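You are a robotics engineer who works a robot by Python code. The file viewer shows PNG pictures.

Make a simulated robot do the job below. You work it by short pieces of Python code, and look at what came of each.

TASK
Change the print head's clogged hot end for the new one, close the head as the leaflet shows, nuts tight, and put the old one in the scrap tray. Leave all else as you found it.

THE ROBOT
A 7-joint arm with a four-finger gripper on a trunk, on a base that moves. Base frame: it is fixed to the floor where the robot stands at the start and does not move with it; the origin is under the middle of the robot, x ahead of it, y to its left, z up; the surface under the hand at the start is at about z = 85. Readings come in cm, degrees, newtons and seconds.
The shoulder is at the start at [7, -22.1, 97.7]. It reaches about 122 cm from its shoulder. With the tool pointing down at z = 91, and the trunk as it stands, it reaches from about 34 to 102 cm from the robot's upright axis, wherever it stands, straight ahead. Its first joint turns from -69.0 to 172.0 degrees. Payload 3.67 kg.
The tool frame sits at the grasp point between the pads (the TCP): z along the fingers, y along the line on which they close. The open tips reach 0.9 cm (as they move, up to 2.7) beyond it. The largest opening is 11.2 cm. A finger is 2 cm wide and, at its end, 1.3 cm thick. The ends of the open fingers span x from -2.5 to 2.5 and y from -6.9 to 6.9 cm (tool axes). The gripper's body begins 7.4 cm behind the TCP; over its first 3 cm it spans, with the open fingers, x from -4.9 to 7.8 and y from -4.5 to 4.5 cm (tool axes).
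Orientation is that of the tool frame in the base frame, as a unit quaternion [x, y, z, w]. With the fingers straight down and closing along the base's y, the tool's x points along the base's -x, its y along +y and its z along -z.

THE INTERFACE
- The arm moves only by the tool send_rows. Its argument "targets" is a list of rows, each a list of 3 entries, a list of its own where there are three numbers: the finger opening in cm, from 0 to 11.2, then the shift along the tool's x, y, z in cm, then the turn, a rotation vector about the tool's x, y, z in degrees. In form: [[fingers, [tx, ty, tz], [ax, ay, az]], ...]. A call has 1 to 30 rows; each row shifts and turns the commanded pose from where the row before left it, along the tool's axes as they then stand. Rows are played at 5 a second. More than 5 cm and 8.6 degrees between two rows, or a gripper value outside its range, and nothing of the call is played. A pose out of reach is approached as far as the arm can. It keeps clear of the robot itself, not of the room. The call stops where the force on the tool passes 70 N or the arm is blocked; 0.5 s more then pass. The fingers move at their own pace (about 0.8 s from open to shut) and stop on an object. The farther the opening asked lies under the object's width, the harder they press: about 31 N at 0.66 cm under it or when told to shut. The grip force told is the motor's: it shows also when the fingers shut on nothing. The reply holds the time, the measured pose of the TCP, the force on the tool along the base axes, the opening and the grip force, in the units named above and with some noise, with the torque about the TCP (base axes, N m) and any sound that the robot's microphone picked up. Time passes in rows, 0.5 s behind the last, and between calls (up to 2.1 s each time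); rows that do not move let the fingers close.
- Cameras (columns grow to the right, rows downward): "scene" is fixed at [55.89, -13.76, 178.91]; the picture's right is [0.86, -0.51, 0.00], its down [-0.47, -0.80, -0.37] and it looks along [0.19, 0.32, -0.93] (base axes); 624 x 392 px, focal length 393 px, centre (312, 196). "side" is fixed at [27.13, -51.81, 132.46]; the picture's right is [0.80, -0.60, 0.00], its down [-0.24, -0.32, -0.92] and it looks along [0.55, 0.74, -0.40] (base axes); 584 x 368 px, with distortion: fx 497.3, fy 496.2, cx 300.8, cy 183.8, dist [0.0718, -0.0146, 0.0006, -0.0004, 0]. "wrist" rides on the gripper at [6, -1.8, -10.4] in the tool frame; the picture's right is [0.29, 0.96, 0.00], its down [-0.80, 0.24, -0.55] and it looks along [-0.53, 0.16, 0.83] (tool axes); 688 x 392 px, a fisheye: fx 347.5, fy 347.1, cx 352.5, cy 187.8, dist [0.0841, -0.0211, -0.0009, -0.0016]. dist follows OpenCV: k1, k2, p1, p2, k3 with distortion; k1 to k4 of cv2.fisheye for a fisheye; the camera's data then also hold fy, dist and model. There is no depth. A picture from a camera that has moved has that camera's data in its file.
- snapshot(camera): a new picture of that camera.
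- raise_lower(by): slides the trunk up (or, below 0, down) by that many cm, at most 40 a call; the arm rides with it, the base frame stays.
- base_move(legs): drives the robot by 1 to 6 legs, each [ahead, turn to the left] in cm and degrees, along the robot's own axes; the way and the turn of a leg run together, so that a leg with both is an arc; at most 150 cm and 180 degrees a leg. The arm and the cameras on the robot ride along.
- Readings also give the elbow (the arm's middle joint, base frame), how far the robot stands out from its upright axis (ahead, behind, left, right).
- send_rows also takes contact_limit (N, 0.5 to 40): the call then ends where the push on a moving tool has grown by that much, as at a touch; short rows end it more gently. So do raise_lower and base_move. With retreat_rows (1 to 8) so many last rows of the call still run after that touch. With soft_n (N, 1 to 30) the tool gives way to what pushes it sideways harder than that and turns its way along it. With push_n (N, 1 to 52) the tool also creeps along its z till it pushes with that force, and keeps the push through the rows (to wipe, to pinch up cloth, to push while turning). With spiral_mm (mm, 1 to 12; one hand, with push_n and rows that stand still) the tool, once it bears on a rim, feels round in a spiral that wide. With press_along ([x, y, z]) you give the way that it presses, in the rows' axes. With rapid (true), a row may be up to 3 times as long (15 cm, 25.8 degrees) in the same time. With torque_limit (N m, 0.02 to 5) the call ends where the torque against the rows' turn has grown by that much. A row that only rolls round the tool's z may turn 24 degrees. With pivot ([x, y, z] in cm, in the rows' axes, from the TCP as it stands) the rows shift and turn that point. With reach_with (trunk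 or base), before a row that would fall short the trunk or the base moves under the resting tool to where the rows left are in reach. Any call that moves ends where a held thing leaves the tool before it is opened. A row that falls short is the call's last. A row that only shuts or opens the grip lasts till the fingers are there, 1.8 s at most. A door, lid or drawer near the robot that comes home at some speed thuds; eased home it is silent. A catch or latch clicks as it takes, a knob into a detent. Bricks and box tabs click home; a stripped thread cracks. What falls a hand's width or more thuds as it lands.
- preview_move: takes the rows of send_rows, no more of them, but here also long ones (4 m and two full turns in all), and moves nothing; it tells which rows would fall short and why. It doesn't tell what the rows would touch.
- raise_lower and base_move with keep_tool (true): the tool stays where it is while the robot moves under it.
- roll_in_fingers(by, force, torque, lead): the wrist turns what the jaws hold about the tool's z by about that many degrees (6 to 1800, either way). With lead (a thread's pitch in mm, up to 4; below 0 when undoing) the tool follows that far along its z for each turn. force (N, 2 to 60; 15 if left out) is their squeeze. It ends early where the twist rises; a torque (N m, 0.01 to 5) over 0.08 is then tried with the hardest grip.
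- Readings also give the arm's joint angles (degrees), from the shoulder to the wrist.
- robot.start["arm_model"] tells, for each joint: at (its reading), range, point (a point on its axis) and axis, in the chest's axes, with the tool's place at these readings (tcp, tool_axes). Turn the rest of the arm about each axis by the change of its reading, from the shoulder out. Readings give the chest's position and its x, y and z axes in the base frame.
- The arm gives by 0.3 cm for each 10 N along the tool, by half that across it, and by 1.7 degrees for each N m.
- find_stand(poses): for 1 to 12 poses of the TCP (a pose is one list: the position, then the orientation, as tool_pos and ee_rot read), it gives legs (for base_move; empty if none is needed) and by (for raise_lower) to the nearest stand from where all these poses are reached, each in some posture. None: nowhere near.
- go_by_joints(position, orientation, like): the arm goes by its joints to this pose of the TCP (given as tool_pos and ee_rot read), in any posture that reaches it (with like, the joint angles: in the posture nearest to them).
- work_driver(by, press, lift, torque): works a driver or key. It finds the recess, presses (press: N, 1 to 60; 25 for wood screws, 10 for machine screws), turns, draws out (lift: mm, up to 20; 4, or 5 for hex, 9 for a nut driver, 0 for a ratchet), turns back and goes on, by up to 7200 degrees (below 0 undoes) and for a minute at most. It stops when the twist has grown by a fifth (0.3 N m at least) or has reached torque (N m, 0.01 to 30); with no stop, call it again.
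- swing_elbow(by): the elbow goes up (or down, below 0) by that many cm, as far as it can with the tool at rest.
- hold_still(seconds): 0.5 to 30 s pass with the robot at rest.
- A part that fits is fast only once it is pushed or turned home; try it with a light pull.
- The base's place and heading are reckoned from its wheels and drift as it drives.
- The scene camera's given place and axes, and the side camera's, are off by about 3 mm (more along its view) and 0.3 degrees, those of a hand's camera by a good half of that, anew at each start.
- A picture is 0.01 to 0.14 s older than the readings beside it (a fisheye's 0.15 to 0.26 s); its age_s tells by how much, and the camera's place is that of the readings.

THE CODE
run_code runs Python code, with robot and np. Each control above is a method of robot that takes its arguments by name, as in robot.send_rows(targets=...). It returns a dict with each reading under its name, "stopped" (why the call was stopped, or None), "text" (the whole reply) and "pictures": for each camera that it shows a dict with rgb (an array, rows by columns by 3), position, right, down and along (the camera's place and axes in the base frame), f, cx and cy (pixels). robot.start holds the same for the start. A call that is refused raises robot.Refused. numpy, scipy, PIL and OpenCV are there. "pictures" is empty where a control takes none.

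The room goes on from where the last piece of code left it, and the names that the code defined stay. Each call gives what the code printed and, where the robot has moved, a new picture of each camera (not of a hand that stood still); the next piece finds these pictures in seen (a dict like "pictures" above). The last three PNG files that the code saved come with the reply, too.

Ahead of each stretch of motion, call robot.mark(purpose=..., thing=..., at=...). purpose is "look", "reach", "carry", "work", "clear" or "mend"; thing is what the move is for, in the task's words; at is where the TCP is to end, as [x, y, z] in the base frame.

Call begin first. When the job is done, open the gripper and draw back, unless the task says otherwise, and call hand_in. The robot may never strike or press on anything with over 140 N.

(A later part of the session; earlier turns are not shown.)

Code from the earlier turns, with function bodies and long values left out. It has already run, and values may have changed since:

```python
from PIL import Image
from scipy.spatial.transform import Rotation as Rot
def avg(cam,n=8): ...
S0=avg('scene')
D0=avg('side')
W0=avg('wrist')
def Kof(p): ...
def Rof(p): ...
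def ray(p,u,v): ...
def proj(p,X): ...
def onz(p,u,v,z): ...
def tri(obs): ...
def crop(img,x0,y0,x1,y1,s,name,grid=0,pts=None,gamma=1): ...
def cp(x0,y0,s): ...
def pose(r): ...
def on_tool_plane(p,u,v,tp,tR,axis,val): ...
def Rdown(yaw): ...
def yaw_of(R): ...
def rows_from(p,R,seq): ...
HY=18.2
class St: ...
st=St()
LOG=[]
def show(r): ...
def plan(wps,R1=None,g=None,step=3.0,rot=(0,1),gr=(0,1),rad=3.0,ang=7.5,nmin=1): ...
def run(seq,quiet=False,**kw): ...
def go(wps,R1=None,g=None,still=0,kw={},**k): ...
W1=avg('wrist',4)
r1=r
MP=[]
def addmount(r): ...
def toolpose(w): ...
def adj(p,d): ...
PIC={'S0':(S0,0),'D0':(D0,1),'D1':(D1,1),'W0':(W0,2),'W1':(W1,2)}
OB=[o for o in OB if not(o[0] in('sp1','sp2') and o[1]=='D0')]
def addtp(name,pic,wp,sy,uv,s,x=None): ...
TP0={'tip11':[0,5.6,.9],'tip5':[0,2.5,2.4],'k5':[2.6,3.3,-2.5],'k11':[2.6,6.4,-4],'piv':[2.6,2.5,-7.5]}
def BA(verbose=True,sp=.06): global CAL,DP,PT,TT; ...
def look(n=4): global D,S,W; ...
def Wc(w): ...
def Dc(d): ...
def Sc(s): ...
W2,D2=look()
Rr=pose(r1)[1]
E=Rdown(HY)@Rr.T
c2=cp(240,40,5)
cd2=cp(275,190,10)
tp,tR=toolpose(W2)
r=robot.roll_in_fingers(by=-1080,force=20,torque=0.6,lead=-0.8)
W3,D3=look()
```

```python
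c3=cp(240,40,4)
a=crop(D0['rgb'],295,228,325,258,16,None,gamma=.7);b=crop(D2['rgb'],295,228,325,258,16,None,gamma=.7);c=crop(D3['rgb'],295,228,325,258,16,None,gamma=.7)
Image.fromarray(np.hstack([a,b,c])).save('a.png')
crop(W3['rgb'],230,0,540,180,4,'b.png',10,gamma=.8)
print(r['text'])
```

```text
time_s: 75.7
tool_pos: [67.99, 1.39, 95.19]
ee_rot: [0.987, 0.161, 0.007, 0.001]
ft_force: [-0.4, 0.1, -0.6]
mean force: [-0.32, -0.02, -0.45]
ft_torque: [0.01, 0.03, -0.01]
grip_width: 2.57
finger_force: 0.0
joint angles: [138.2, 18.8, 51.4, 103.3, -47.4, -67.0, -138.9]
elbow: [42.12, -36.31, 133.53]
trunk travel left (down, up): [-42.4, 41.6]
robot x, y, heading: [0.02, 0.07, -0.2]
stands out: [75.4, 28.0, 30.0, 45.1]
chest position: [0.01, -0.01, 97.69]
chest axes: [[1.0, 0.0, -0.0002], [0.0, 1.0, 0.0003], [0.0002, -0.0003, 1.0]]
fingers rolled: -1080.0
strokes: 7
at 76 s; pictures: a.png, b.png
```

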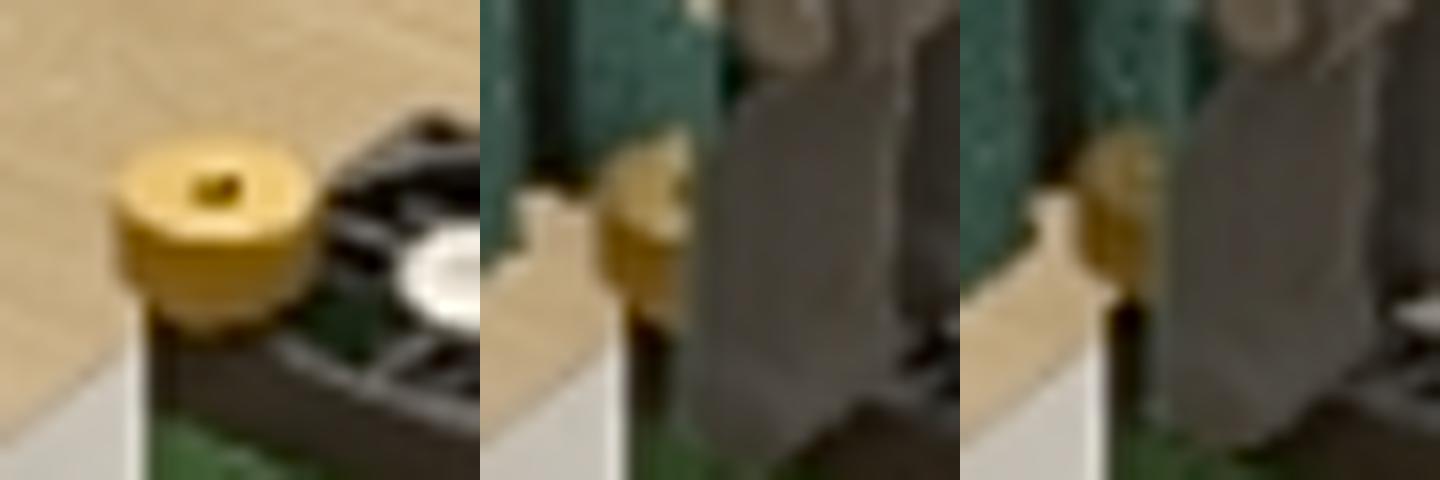

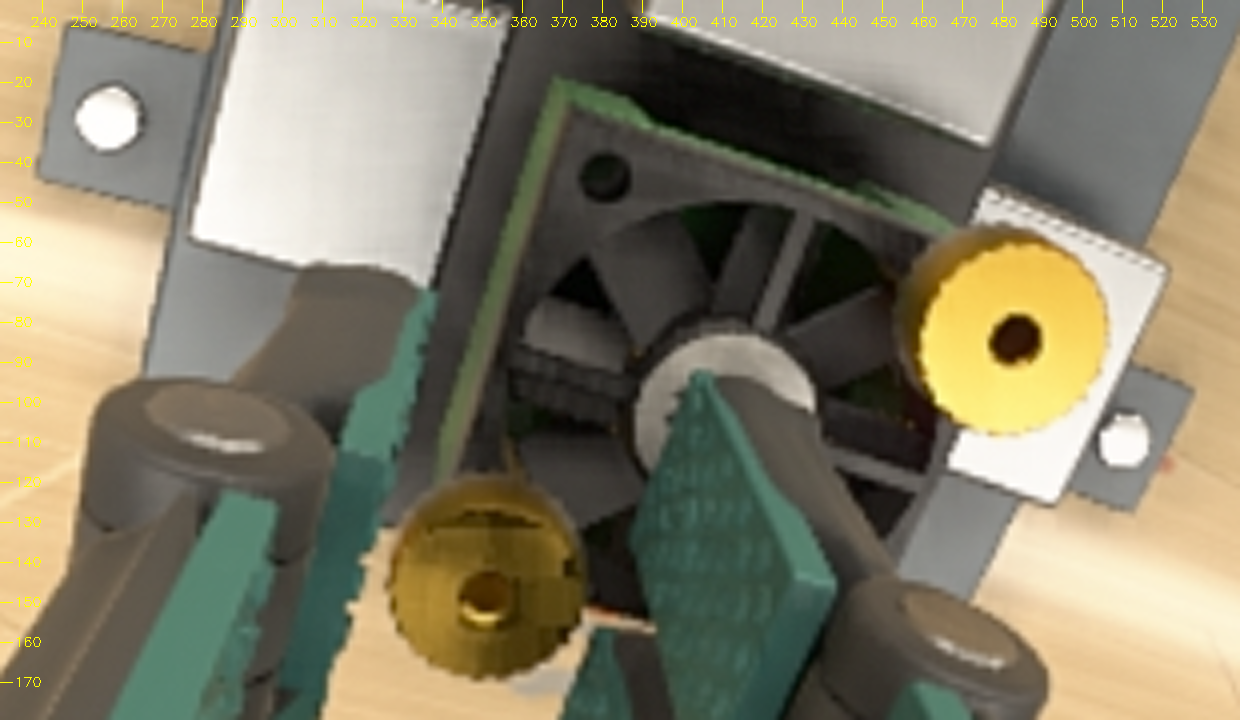

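```python
PIC['W3']=(W3,2);c3b=cp(230,0,4)
for k,X in {'nutB':(1016,338),'hfar':(605,177),'s1':(109,119),'s2':(1124,439),'rail_l':(190,238),'rail_r':(1168,267),'rail_n':(1057,505)}.items(): OB.append((k,'W3',*c3b(*X),.6))
for k,X in {'sp1':(604,231.6),'sp2':(595.6,231.2),'sp3':(594.3,217.2)}.items(): OB.append((k,'W2',X[0]+.5,X[1],.7))
robot.mark(purpose='work',thing='near thumb nut',at=[67.87,1.31,95.8])
r=robot.roll_in_fingers(by=-1800,force=15,lead=-0.9);st.last=r;LOG.append(r);show(r)
W4,D4=look()
crop(W4['rgb'],240,40,480,280,4,'a.png',10,gamma=.8)
crop(D4['rgb'],275,190,375,290,8,'b.png',10,gamma=.7)
```

```text
t 110.1 pos [67.68  1.47 95.96] yaw -140.63 tilt [0.82 0.42] F [0.0, 0.1, -0.5] T [0.02, 0.02, 0.02] w 1.66 ff 31.0 stop it has come off its thread and is still held | cmd [67.87  1.31 95.02] J [136.6, 20.5, 54.4, 103.2, -49.4, -69.1, -158.2]
    ['fingers rolled: -380.0', 'strokes: 4', 'stopped: it has come off its thread and is still held']
cam tool [67.72  1.28 95.85] mount [  5.94  -1.66 -10.29]
at 110 s; pictures: scene, wrist, side, a.png, b.png
```

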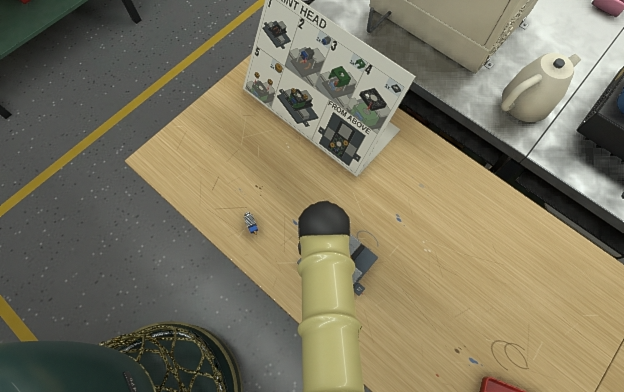

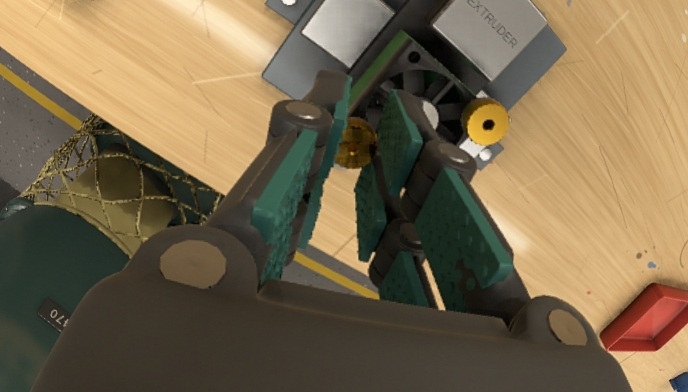

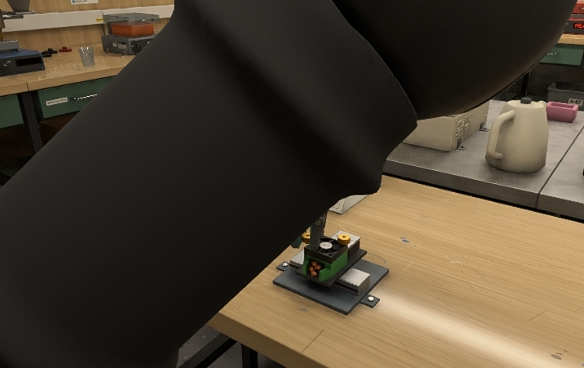

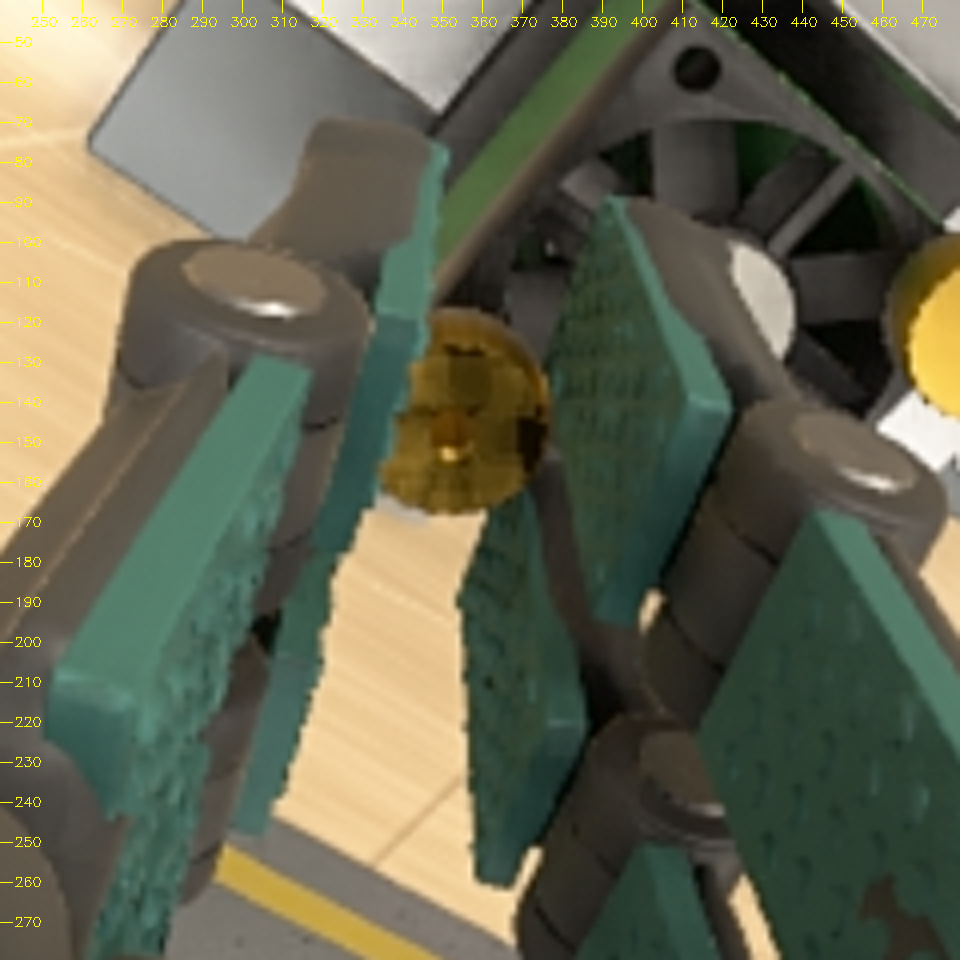

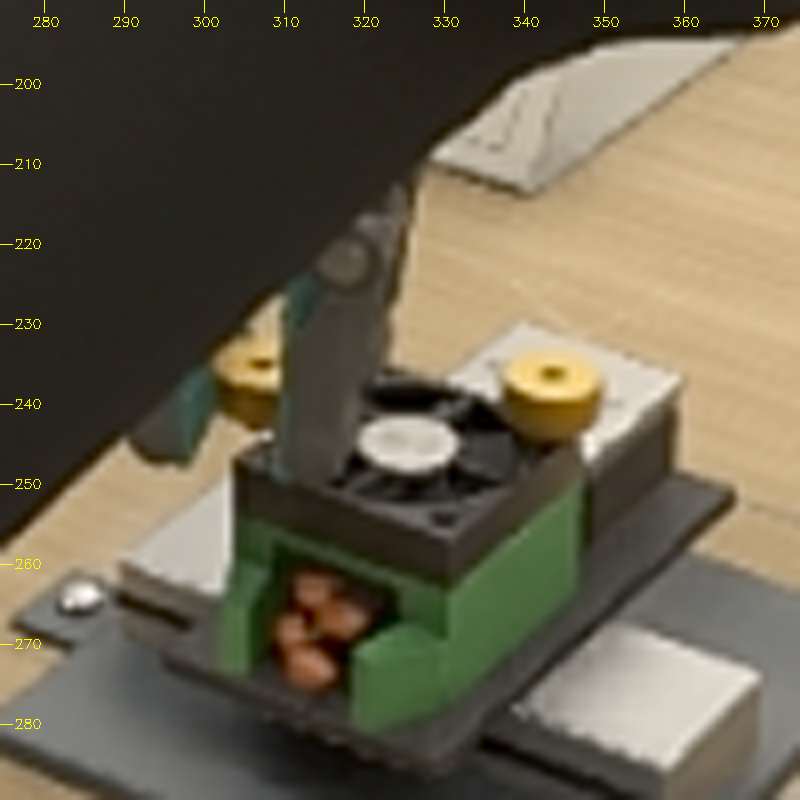

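```python
PIC['W4']=(W4,2)
print('cam tilt',[np.degrees(toolpose(w)[1][:2,2]).round(2) for w in (W0,W1,W2,W3,W4)],[round(yaw_of(toolpose(w)[1]),2) for w in (W0,W1,W2,W3,W4)])
crop(W4['rgb'],570,230,688,392,6,'c.png',10)
BA()
C0=(PT['nutA']+PT['nutB'])/2
def HP(u,v,z):
    a=np.radians(HY);return np.array([C0[0]+u*np.cos(a)-v*np.sin(a),C0[1]+u*np.sin(a)+v*np.cos(a),z])
for X in [(124,160),(310,332),(370,385)]: print(onz(Sc(S0),*X,85).round(1))
print(HP(-4,-13,88),HP(1,-13,88),HP(-2,-21,88),HP(10,-15,88))
```

```text
cam tilt [array([ 0.  , -0.11]), array([-0.08, -0.12]), array([0.45, 0.02]), array([0.85, 0.17]), array([0.77, 0.46])] [np.float64(-0.11), np.float64(17.97), np.float64(18.42), np.float64(-161.51), np.float64(-140.69)]
[[ 0.18  0.11  0.54 -0.21  0.23 -0.31]
 [-0.1   0.05  0.21 -0.25  0.01 -0.02]
 [ 0.    0.11 -0.04 -0.1   0.04 -0.1 ]] {'tip11': array([-0.  ,  5.67,  0.9 ]), 'tip5': array([0.  , 2.77, 2.53]), 'k5': array([ 2.67,  3.97, -2.47]), 'k11': array([ 2.6 ,  6.83, -4.01]), 'piv': array([ 2.6 ,  2.82, -7.74]), 'tip3': array([-0.  ,  1.57,  2.68]), 'k3': array([ 2.65,  2.81, -2.32])} {'W0': array([0.04, 0.05, 0.07]), 'W1': array([-0.14,  0.05, -0.08]), 'W2': array([ 0.01, -0.1 , -0.  ]), 'W3': array([ 0.04, -0.02,  0.02]), 'W4': array([-0.,  0., -0.])} 37.31191313875779
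bf [76.52  9.42 85.56] [0.11 0.08 0.21]
bl [63.53  5.16 85.42] [0.05 0.05 0.15]
bn [67.83 -7.97 85.47] [0.09 0.09 0.17]
br [80.85 -3.69 85.65] [0.12 0.1  0.18]
car_n [67.7  -4.08 88.12] [0.05 0.05 0.14]
car_r [79.   -0.21 87.98] [0.11 0.1  0.18]
fanc [70.31  0.07 92.1 ] [0.06 0.05 0.14]
hfar [71.56  2.58 92.12] [0.05 0.04 0.12]
hnear [69.07 -2.46 92.12] [0.08 0.09 0.15]
mot_far [76.8   4.32 90.73] [0.09 0.06 0.16]
mot_r [77.95  0.38 90.81] [0.11 0.09 0.16]
noz [58.11 16.09 86.3 ] [0.07 0.08 0.17]
nutA [67.8   1.33 93.38] [0.05 0.05 0.14]
nutB [72.85 -1.18 93.38] [0.05 0.05 0.13]
rail_l [67.45  5.83 87.55] [0.05 0.05 0.14]
rail_n [71.48 -6.28 87.65] [0.06 0.06 0.13]
rail_r [75.1  -5.06 87.59] [0.06 0.06 0.14]
s1 [67.75  7.81 85.56] [0.05 0.05 0.15]
s2 [72.91 -7.67 85.54] [0.06 0.06 0.14]
sp1 [64.35 27.85 84.9 ] [0.07 0.12 0.17]
sp2 [64.87 26.81 84.95] [0.07 0.12 0.17]
sp3 [64.08 25.09 84.89] [0.07 0.11 0.17]
  res ('bl', 'S0', 0.35) [ 0.  -0.7]
  res (('k5', 1, None), 'D1', 0.5) [-1.1  0.1]
[37.6 51.9 85. ]
[ 58.3 -10.1  85. ]
[ 64.  -25.9  85. ]
[ 70.58260834 -13.52321951  88.        ] [ 75.33246859 -11.96154491  88.        ] [ 74.98123179 -20.49832608  88.        ] [ 84.50688689 -11.05047475  88.        ]
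at 110 s; pictures: c.png
```

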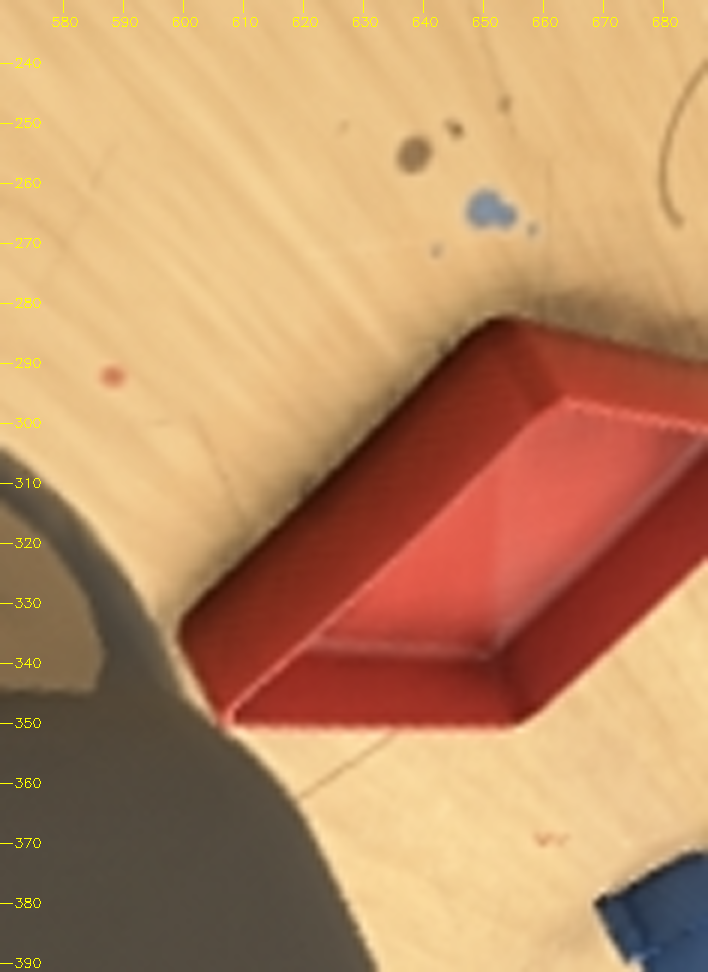

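```python
st.p=np.array([67.8,1.33,95.9]);st.R=Rdown(-140.65);st.g=0.9
NA=HP(-4,-13,88.0)
robot.mark(purpose='carry',thing='near thumb nut',at=list(NA))
r=go([st.p+[0,0,3.2],HP(-4,-13,98.0),HP(-4,-13,88.8)],Rdown(HY+90),rot=(.08,.9),rad=[2.2,6],step=2.6)
r=go([HP(-4,-13,87.5)],step=.2,kw=dict(contact_limit=3))
W5,D5=look()
crop(W5['rgb'],240,40,480,280,4,'a.png',10,gamma=.8)
print(proj(Dc(D5),NA))
```

```text
t 115.5 pos [ 70.64 -13.42  88.72] yaw 108.71 tilt [0.77 0.29] F [0.2, 0.2, 0.3] T [0.0, 0.02, 0.01] w 1.66 ff 31.0 stop None | cmd [ 70.58 -13.52  88.8 ] J [147.3, 15.5, 24.0, 107.1, -33.3, -50.7, -73.0]
    ["joints allow a turn about the tool's z of: [140.0, -120.0]"]
t 117.5 pos [ 70.82 -13.42  88.05] yaw 108.71 tilt [0.84 0.38] F [-0.4, 0.4, -0.1] T [0.0, -0.02, -0.01] w 1.66 ff 31.5 stop stopped in row 8: the force on the tool changed by as much as was asked; the commanded pose now lies on the row's line, as far along as the tool got | cmd [ 70.82 -13.42  88.05] J [146.9, 15.4, 23.7, 107.3, -33.6, -49.9, -72.9]
    ["joints allow a turn about the tool's z of: [140.0, -120.0]", "stopped in row 8: the force on the tool changed by as much as was asked; the commanded pose now lies on the row's line, as far along as the tool got"]
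cam tool [ 70.71 -13.4   87.92] mount [  5.97  -1.75 -10.27]
[[388.64390112 310.71969883]]
at 117 s; pictures: scene, wrist, side, a.png
```

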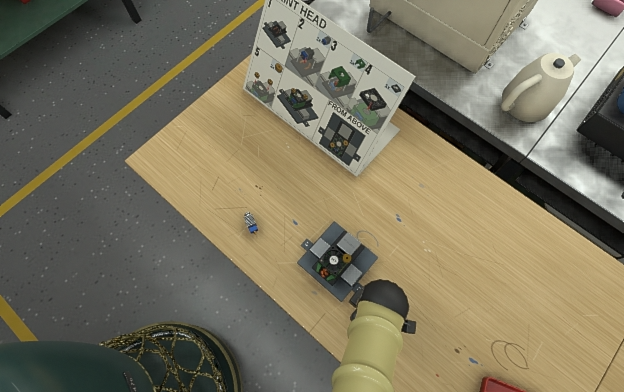

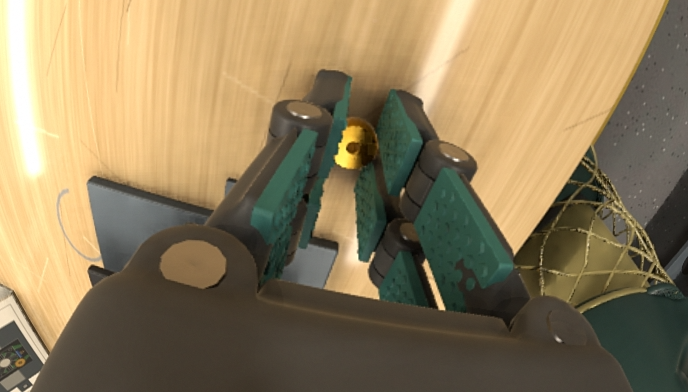

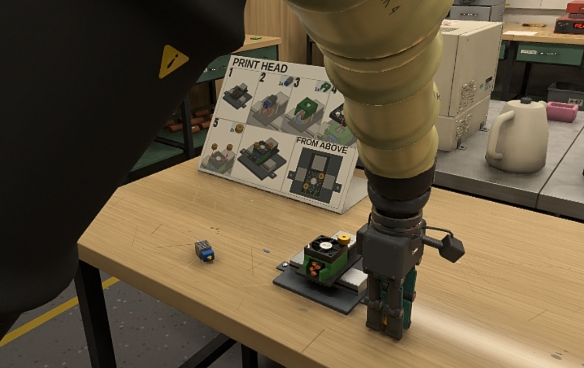

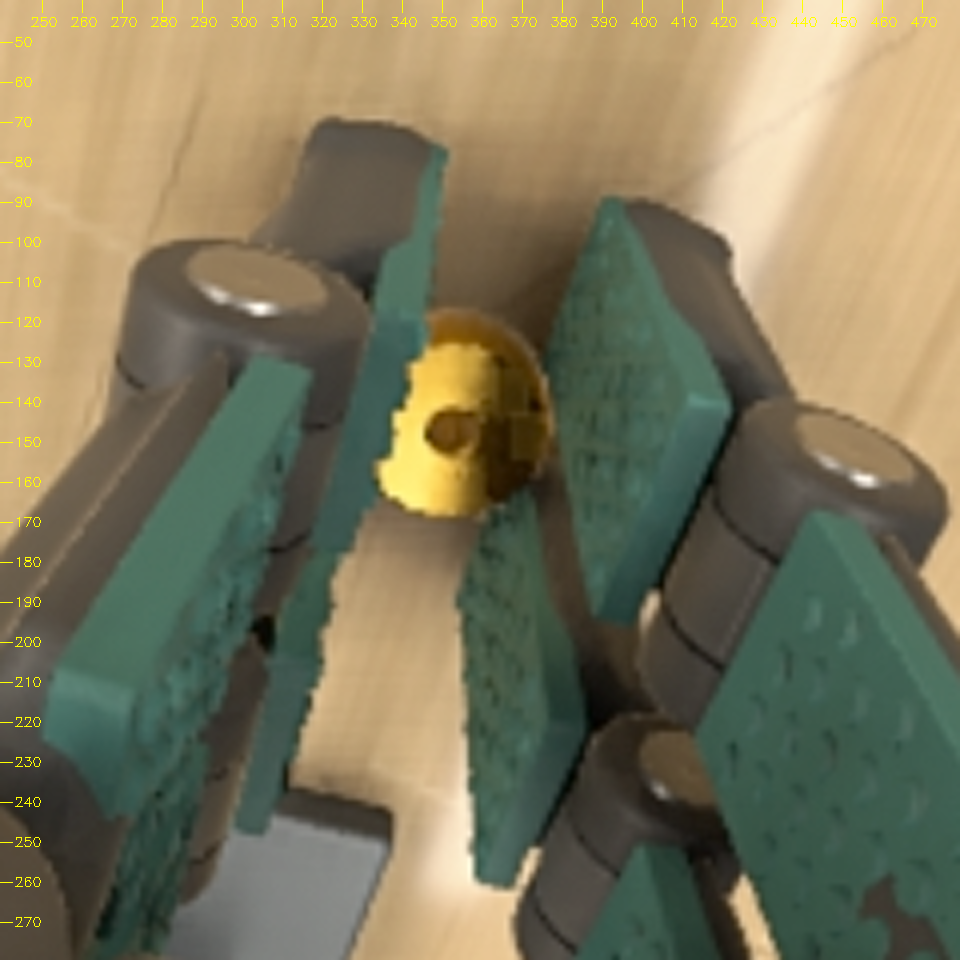

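```python
def meanR(rs): return Rot.from_quat([r['ee_rot'] for r in rs]).mean().as_matrix()
st.p=np.array([70.72,-13.41,87.98]);st.R=meanR(LOG[-2:]);NA=st.p.copy()
robot.mark(purpose='clear',thing='near thumb nut',at=list(NA+[0,0,3]))
r=run([(st.p,st.R,3.0)]*2,quiet=True)
NB_=np.array([72.87,-1.18,95.0])
robot.mark(purpose='reach',thing='far thumb nut',at=list(NB_))
r=go([NA+[0,0,10.8],[72.87,-1.18,98.8],[72.87,-1.18,96.6]],Rdown(HY),rot=(.1,.9),rad=[5,2],step=2.6)
r=go([NB_],g=2.7,step=.6,kw=dict(contact_limit=5))
W6,D6=look()
crop(W6['rgb'],240,40,480,280,4,'a.png',10,gamma=.8)
```

```text
t 122.7 pos [72.76 -1.17 96.5 ] yaw 17.83 tilt [ 0.13 -0.1 ] F [-0.2, 0.2, -0.2] T [0.01, -0.01, 0.0] w 3.05 ff 0.1 stop None | cmd [72.87 -1.18 96.6 ] J [154.4, -9.7, 14.1, 96.4, 2.9, -56.3, -2.6]
    ["joints allow a turn about the tool's z of: [20.0, -220.0]"]
t 124.2 pos [72.93 -1.26 94.89] yaw 17.83 tilt [0.11 0.02] F [-0.8, 0.1, 0.5] T [0.0, 0.01, -0.03] w 2.72 ff 0.0 stop None | cmd [72.87 -1.18 95.  ] J [153.5, -9.9, 14.0, 97.1, 2.9, -54.8, -2.6]
    ["joints allow a turn about the tool's z of: [20.0, -220.0]"]
cam tool [72.97 -1.26 95.05] mount [  6.    -1.85 -10.55]
at 124 s; pictures: scene, wrist, side, a.png
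```

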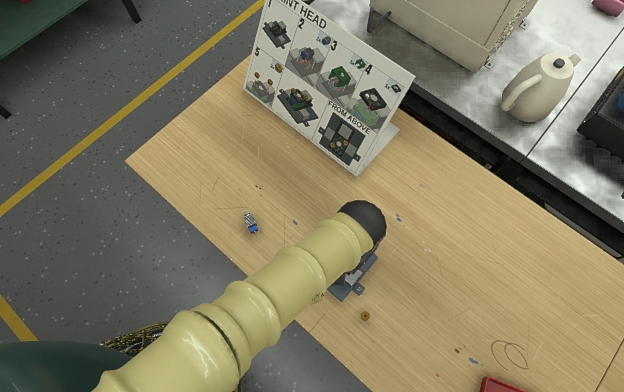

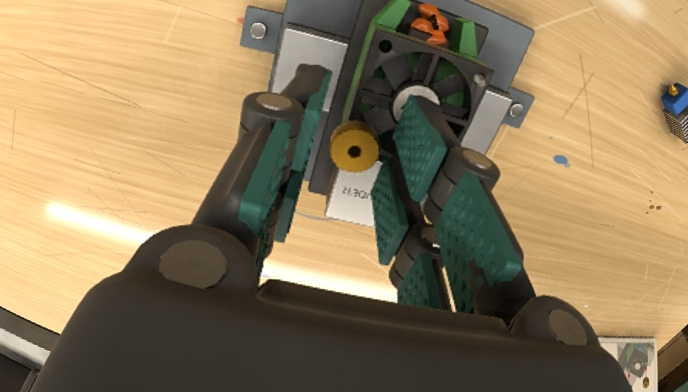

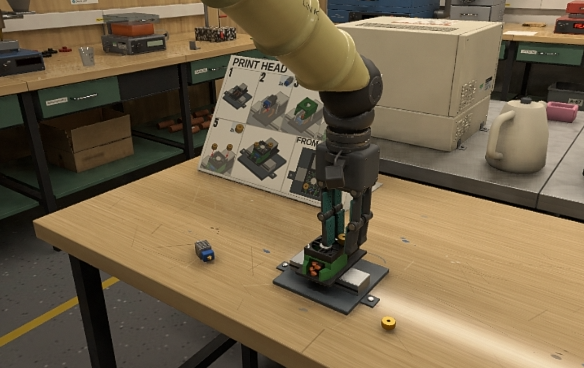

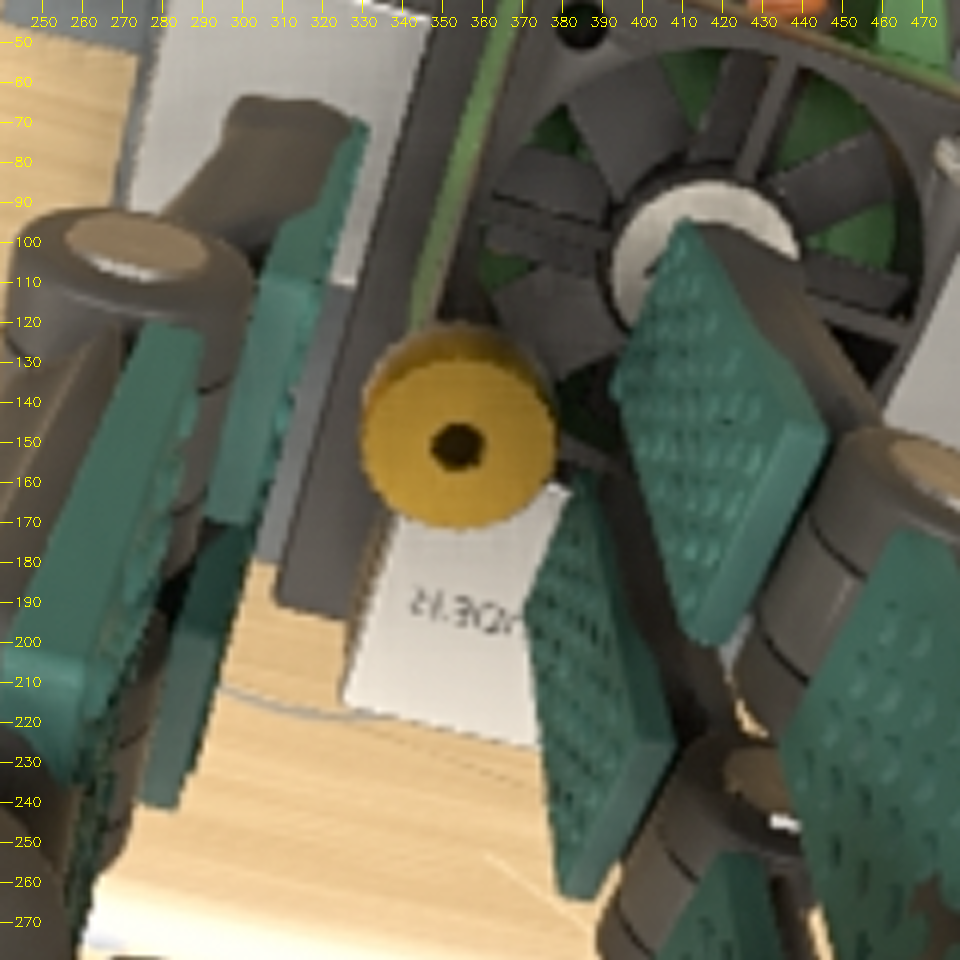

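```python
crop(W6['rgb'],230,0,540,180,4,'b.png',10,gamma=.8)
robot.mark(purpose='work',thing='far thumb nut',at=[72.87,-1.18,95.8])
r=robot.roll_in_fingers(by=-1800,force=20,torque=0.6,lead=-0.8);st.last=r;LOG.append(r);show(r)
W7,D7=look()
crop(W7['rgb'],240,40,480,280,4,'a.png',10,gamma=.8)
crop(D7['rgb'],290,200,390,300,8,'c.png',10,gamma=.7)
```

```text
t 193.1 pos [72.86 -1.1  95.29] yaw -141.57 tilt [ 1.05 -0.24] F [0.2, -1.2, 0.4] T [-0.02, 0.03, -0.02] w 2.54 ff 0.0 stop None | cmd [72.87 -1.18 95.  ] J [135.1, 19.9, 51.3, 97.4, -49.3, -70.0, -163.2]
    ['mean force: [-0.26, 0.29, 0.27]', 'fingers rolled: -1100.0', 'strokes: 7']
cam tool [72.89 -1.31 95.24] mount [  5.94  -1.64 -10.34]
at 193 s; pictures: scene, wrist, side, b.png, a.png, c.png
```

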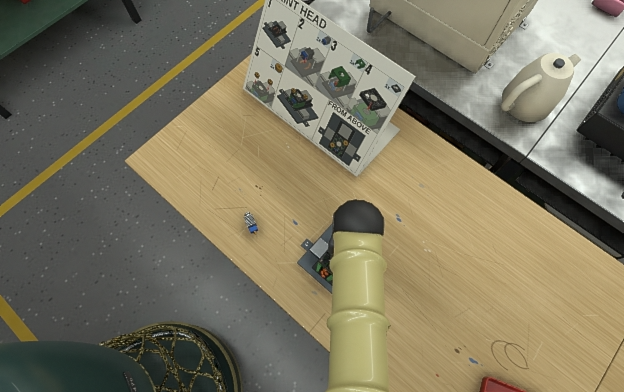

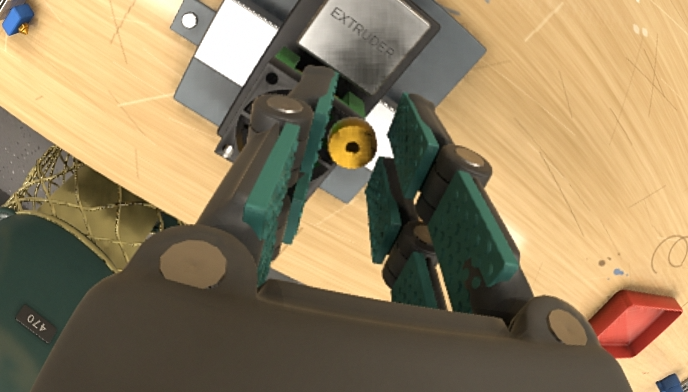

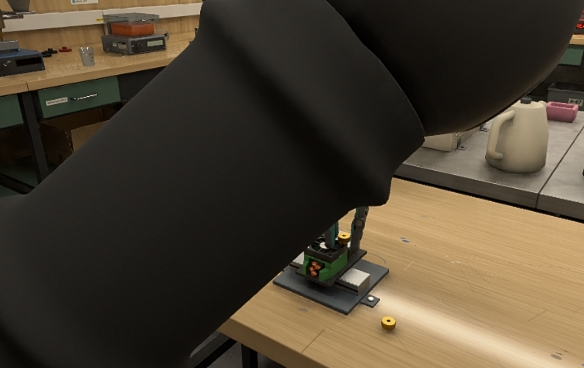

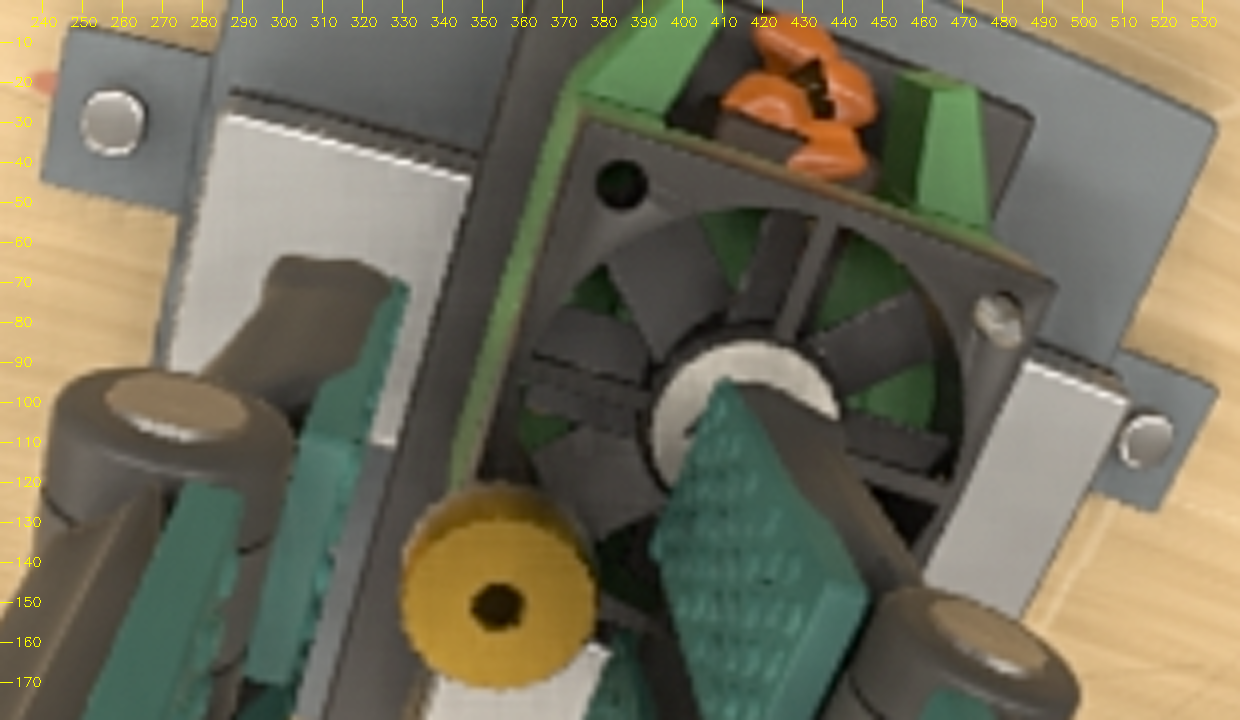

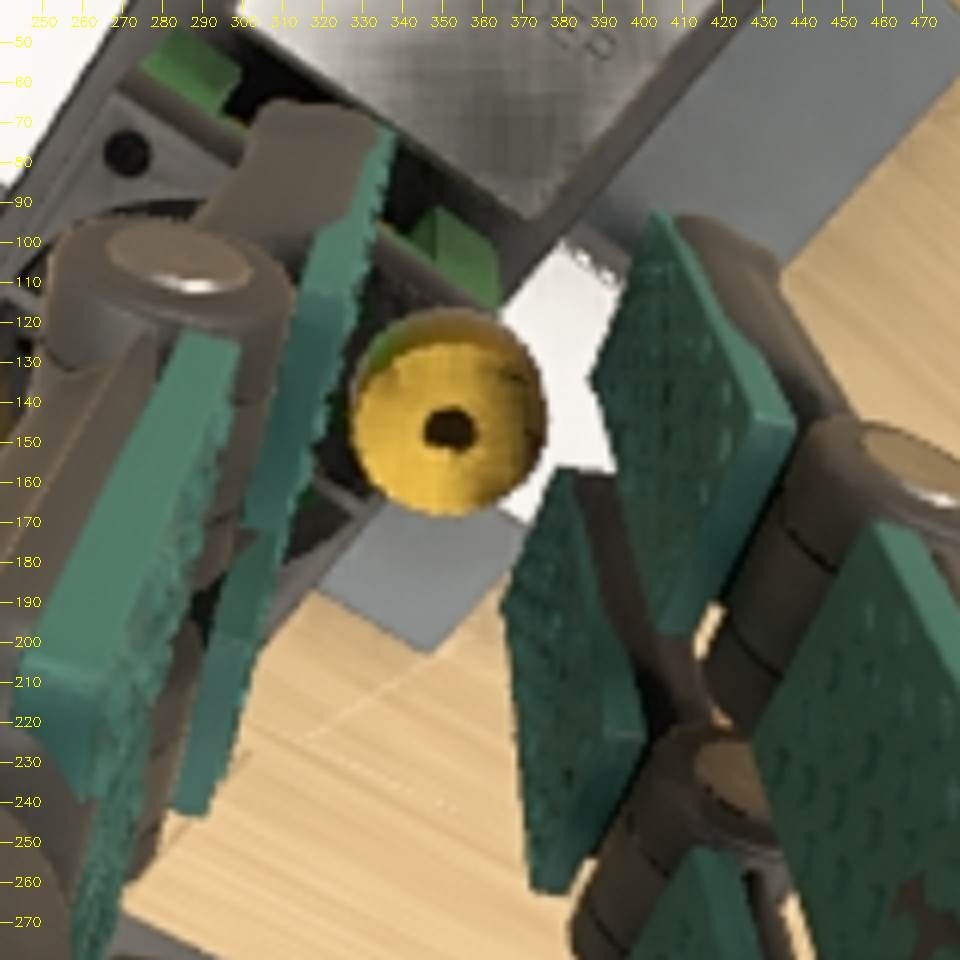

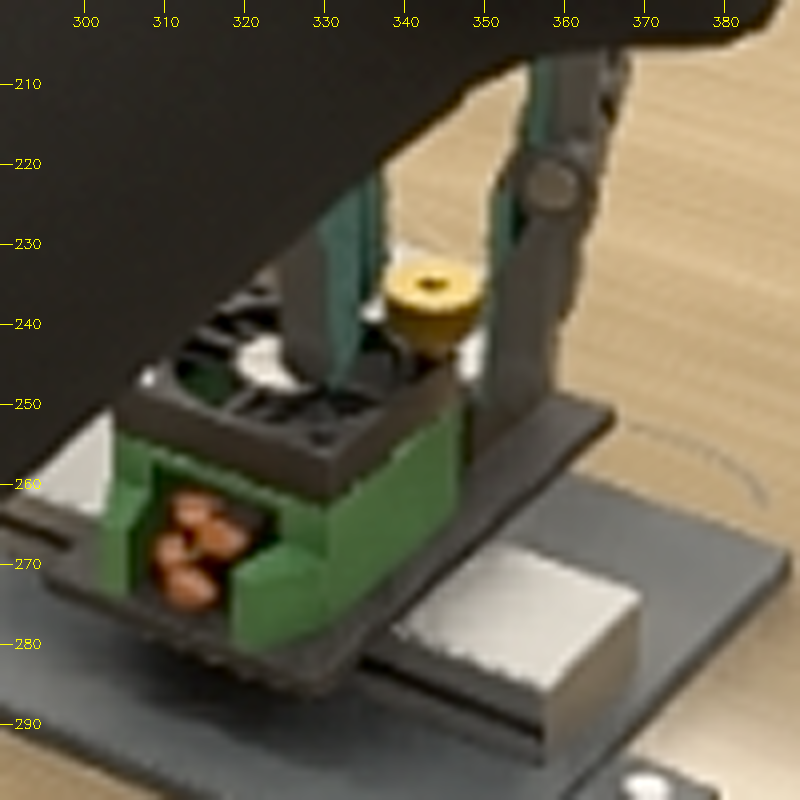

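```python
r=robot.roll_in_fingers(by=-900,force=15,lead=-0.8);st.last=r;LOG.append(r);show(r)
W8,D8=look()
crop(W8['rgb'],240,40,480,280,4,'a.png',10,gamma=.8)
crop(D8['rgb'],370,305,406,341,16,'c.png',10,gamma=.8)
print(np.degrees(toolpose(W8)[1][:2,2]),yaw_of(toolpose(W8)[1]))
```

```text
t 220.1 pos [72.79 -1.21 95.81] yaw -151.39 tilt [ 1.22 -0.16] F [0.9, -0.5, 0.2] T [-0.02, 0.0, -0.02] w 1.65 ff 30.7 stop it has come off its thread and is still held | cmd [72.87 -1.18 95.  ] J [136.6, 19.1, 49.7, 97.3, -47.4, -69.1, -154.3]
    ['fingers rolled: -350.0', 'strokes: 3', 'stopped: it has come off its thread and is still held']
cam tool [72.81 -1.3  95.86] mount [  6.03  -1.7  -10.44]
[ 0.94305465 -0.04661745] -151.54752175567145
at 220 s; pictures: scene, wrist, side, a.png, c.png
```

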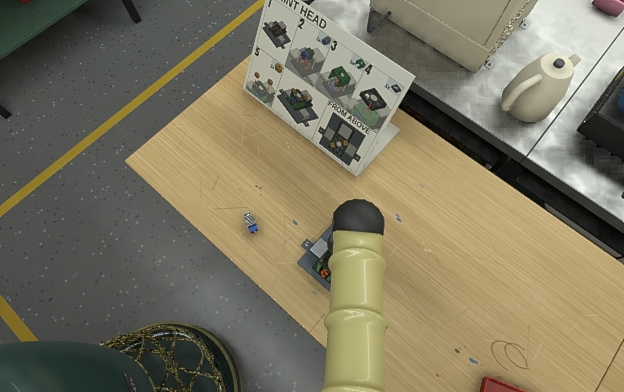

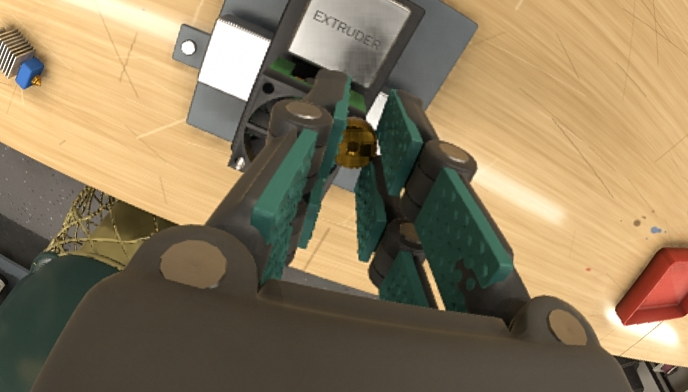

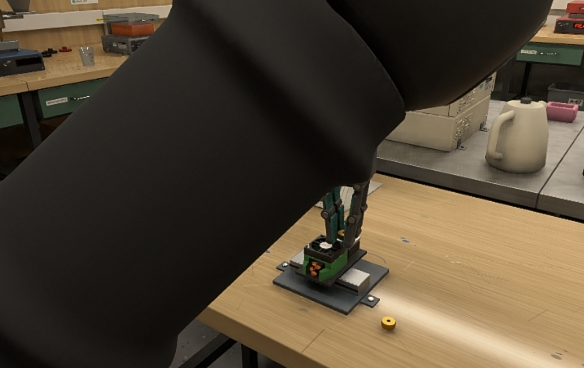

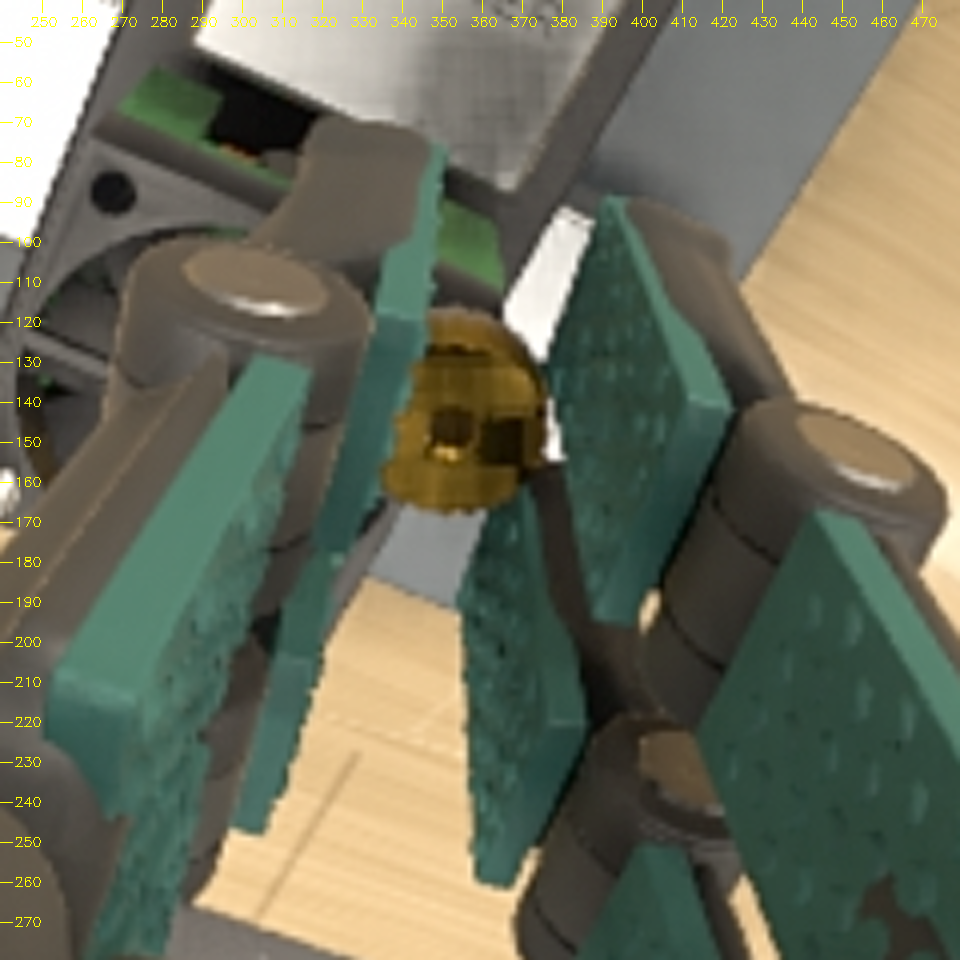

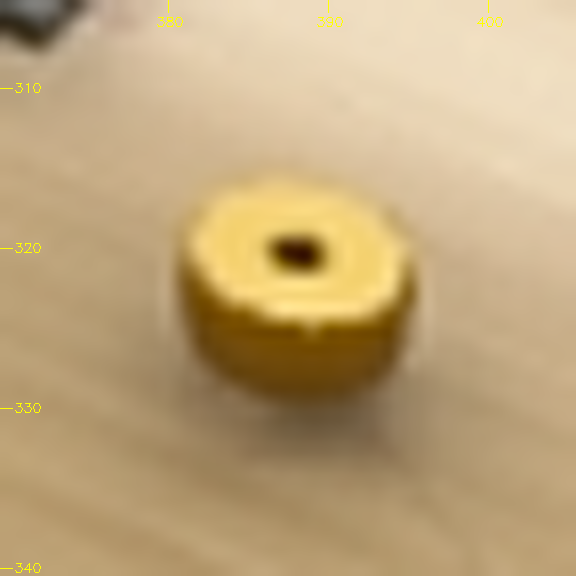

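```python
def resync(W,r=None):
    r=st.last if r is None else r
    p,R=pose(r);q,Q=toolpose(W)
    st.p=(p+q)/2;st.R=Rot.from_matrix([R,Q]).mean().as_matrix()
resync(W8);st.g=0.9
NB=HP(2,-13,88.0)
robot.mark(purpose='carry',thing='far thumb nut',at=list(NB))
r=go([st.p+[0,0,2.6],HP(2,-13,97.6),HP(2,-13,88.7)],Rdown(HY+90),rot=(.08,.9),rad=[1.8,5],step=2.6)
r=go([HP(2,-13,87.5)],step=.2,kw=dict(contact_limit=3))
W9,D9=look()
print(np.degrees(toolpose(W9)[1][:2,2]),yaw_of(toolpose(W9)[1]))
```

```text
t 224.9 pos [ 76.35 -11.57  88.75] yaw 108.23 tilt [-0.07 -0.09] F [-1.2, -0.4, -1.0] T [-0.03, -0.02, -0.01] w 1.65 ff 30.7 stop None | cmd [ 76.28 -11.65  88.7 ] J [142.9, 11.9, 24.3, 97.7, -29.4, -54.4, -76.6]
    ["joints allow a turn about the tool's z of: [130.0, -120.0]"]
t 226.9 pos [ 76.48 -11.63  87.91] yaw 108.23 tilt [-0.07 -0.09] F [-0.5, 0.1, 1.5] T [0.02, 0.02, -0.03] w 1.65 ff 30.6 stop stopped in row 8: the force on the tool changed by as much as was asked; the commanded pose now lies on the row's line, as far along as the tool got | cmd [ 76.48 -11.63  87.91] J [142.2, 11.7, 24.1, 97.8, -29.6, -53.6, -76.5]
    ["joints allow a turn about the tool's z of: [130.0, -120.0]", "stopped in row 8: the force on the tool changed by as much as was asked; the commanded pose now lies on the row's line, as far along as the tool got"]
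cam tool [ 76.29 -11.66  87.97] mount [  5.99  -1.65 -10.46]
[-0.05881812 -0.0959092 ] 108.16158156043191
at 227 s; pictures: scene, wrist, side
```

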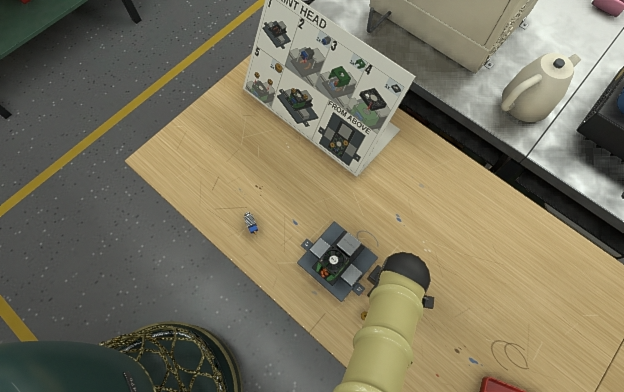

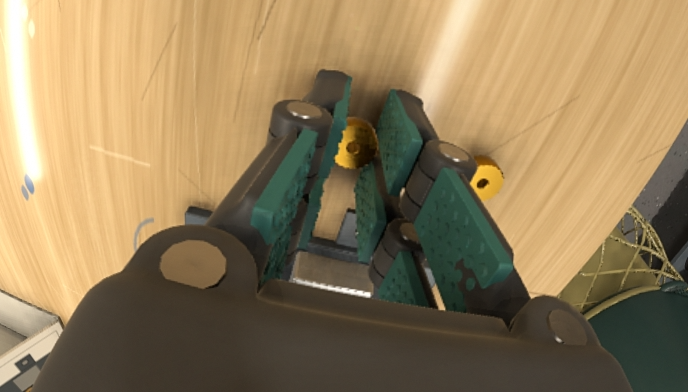

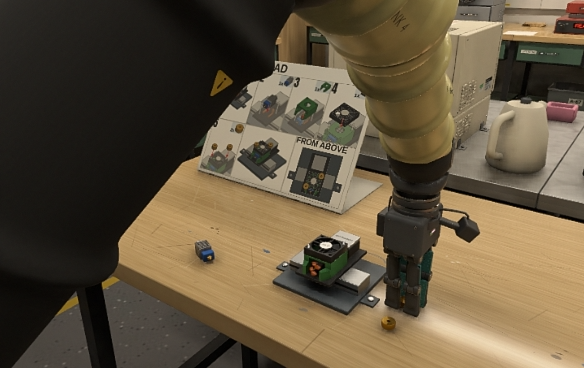

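```python
st.p=np.array([76.33,-11.64,87.95]);NB=st.p.copy()
def toH(X):
    a=np.radians(HY);d=np.array(X)[:2]-C0[:2];return np.array([d[0]*np.cos(a)+d[1]*np.sin(a),-d[0]*np.sin(a)+d[1]*np.cos(a),X[2]])
PIC['W6']=(W6,2);PIC['D9']=(D9,1)
for k,X in {'nutB':(497,607),'hnear':(622,185),'s2':(113,122),'s1':(1146,440),'rail_l':(1127,402),'rail_n':(219,114),'bl':(1217,128)}.items(): OB.append((k,'W6',*c3b(*X),.6))
BA(False);C0=(PT['nutA']+PT['nutB'])/2
d=PT['nutB']-PT['nutA'];e=PT['hfar']-PT['hnear'];f=PT['s1']-PT['s2']
print(C0,np.degrees(np.arctan2(d[1],d[0]))+45,np.degrees(np.arctan2(e[1],e[0]))-45,np.degrees(np.arctan2(f[1],f[0]))-90,np.linalg.norm(d),np.linalg.norm(e))
def cam(k):
    p,i=PIC[k];q=adj(p,CAL[i])
    if i==2 and k in DP: q['position']=q['position']+DP[k]
    return q
for X in [(584,117),(1058,287)]: print('W6',toH(onz(cam('W6'),*c3b(*X),92.12)).round(2))
print('W3',toH(onz(cam('W3'),*c3b(572,112),92.12)).round(2))
S9=avg('scene',6);D9=avg('side',10)
pts=[HP(a*2.5,b*2.5,z) for a,b in[(-1,-1),(-1,1),(1,-1)] for z in (92.12,91.12,88.1)]
crop(D9['rgb'],292,225,368,292,14,'a.png',10,gamma=.7,pts=proj(Dc(D9),pts))
crop(S9['rgb'],305,235,360,290,16,'b.png',10,gamma=.7)
```

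```text
[70.36114813  0.0788375  93.39369669] 18.50752761532935 18.261290144179817 18.46902030587917 5.659151669996312 5.651816307437391
W6 [-2.53 -2.52 92.12]
W6 [-2.52  2.5  92.12]
W3 [ 2.46  2.52 92.12]
at 227 s; pictures: a.png, b.png
```

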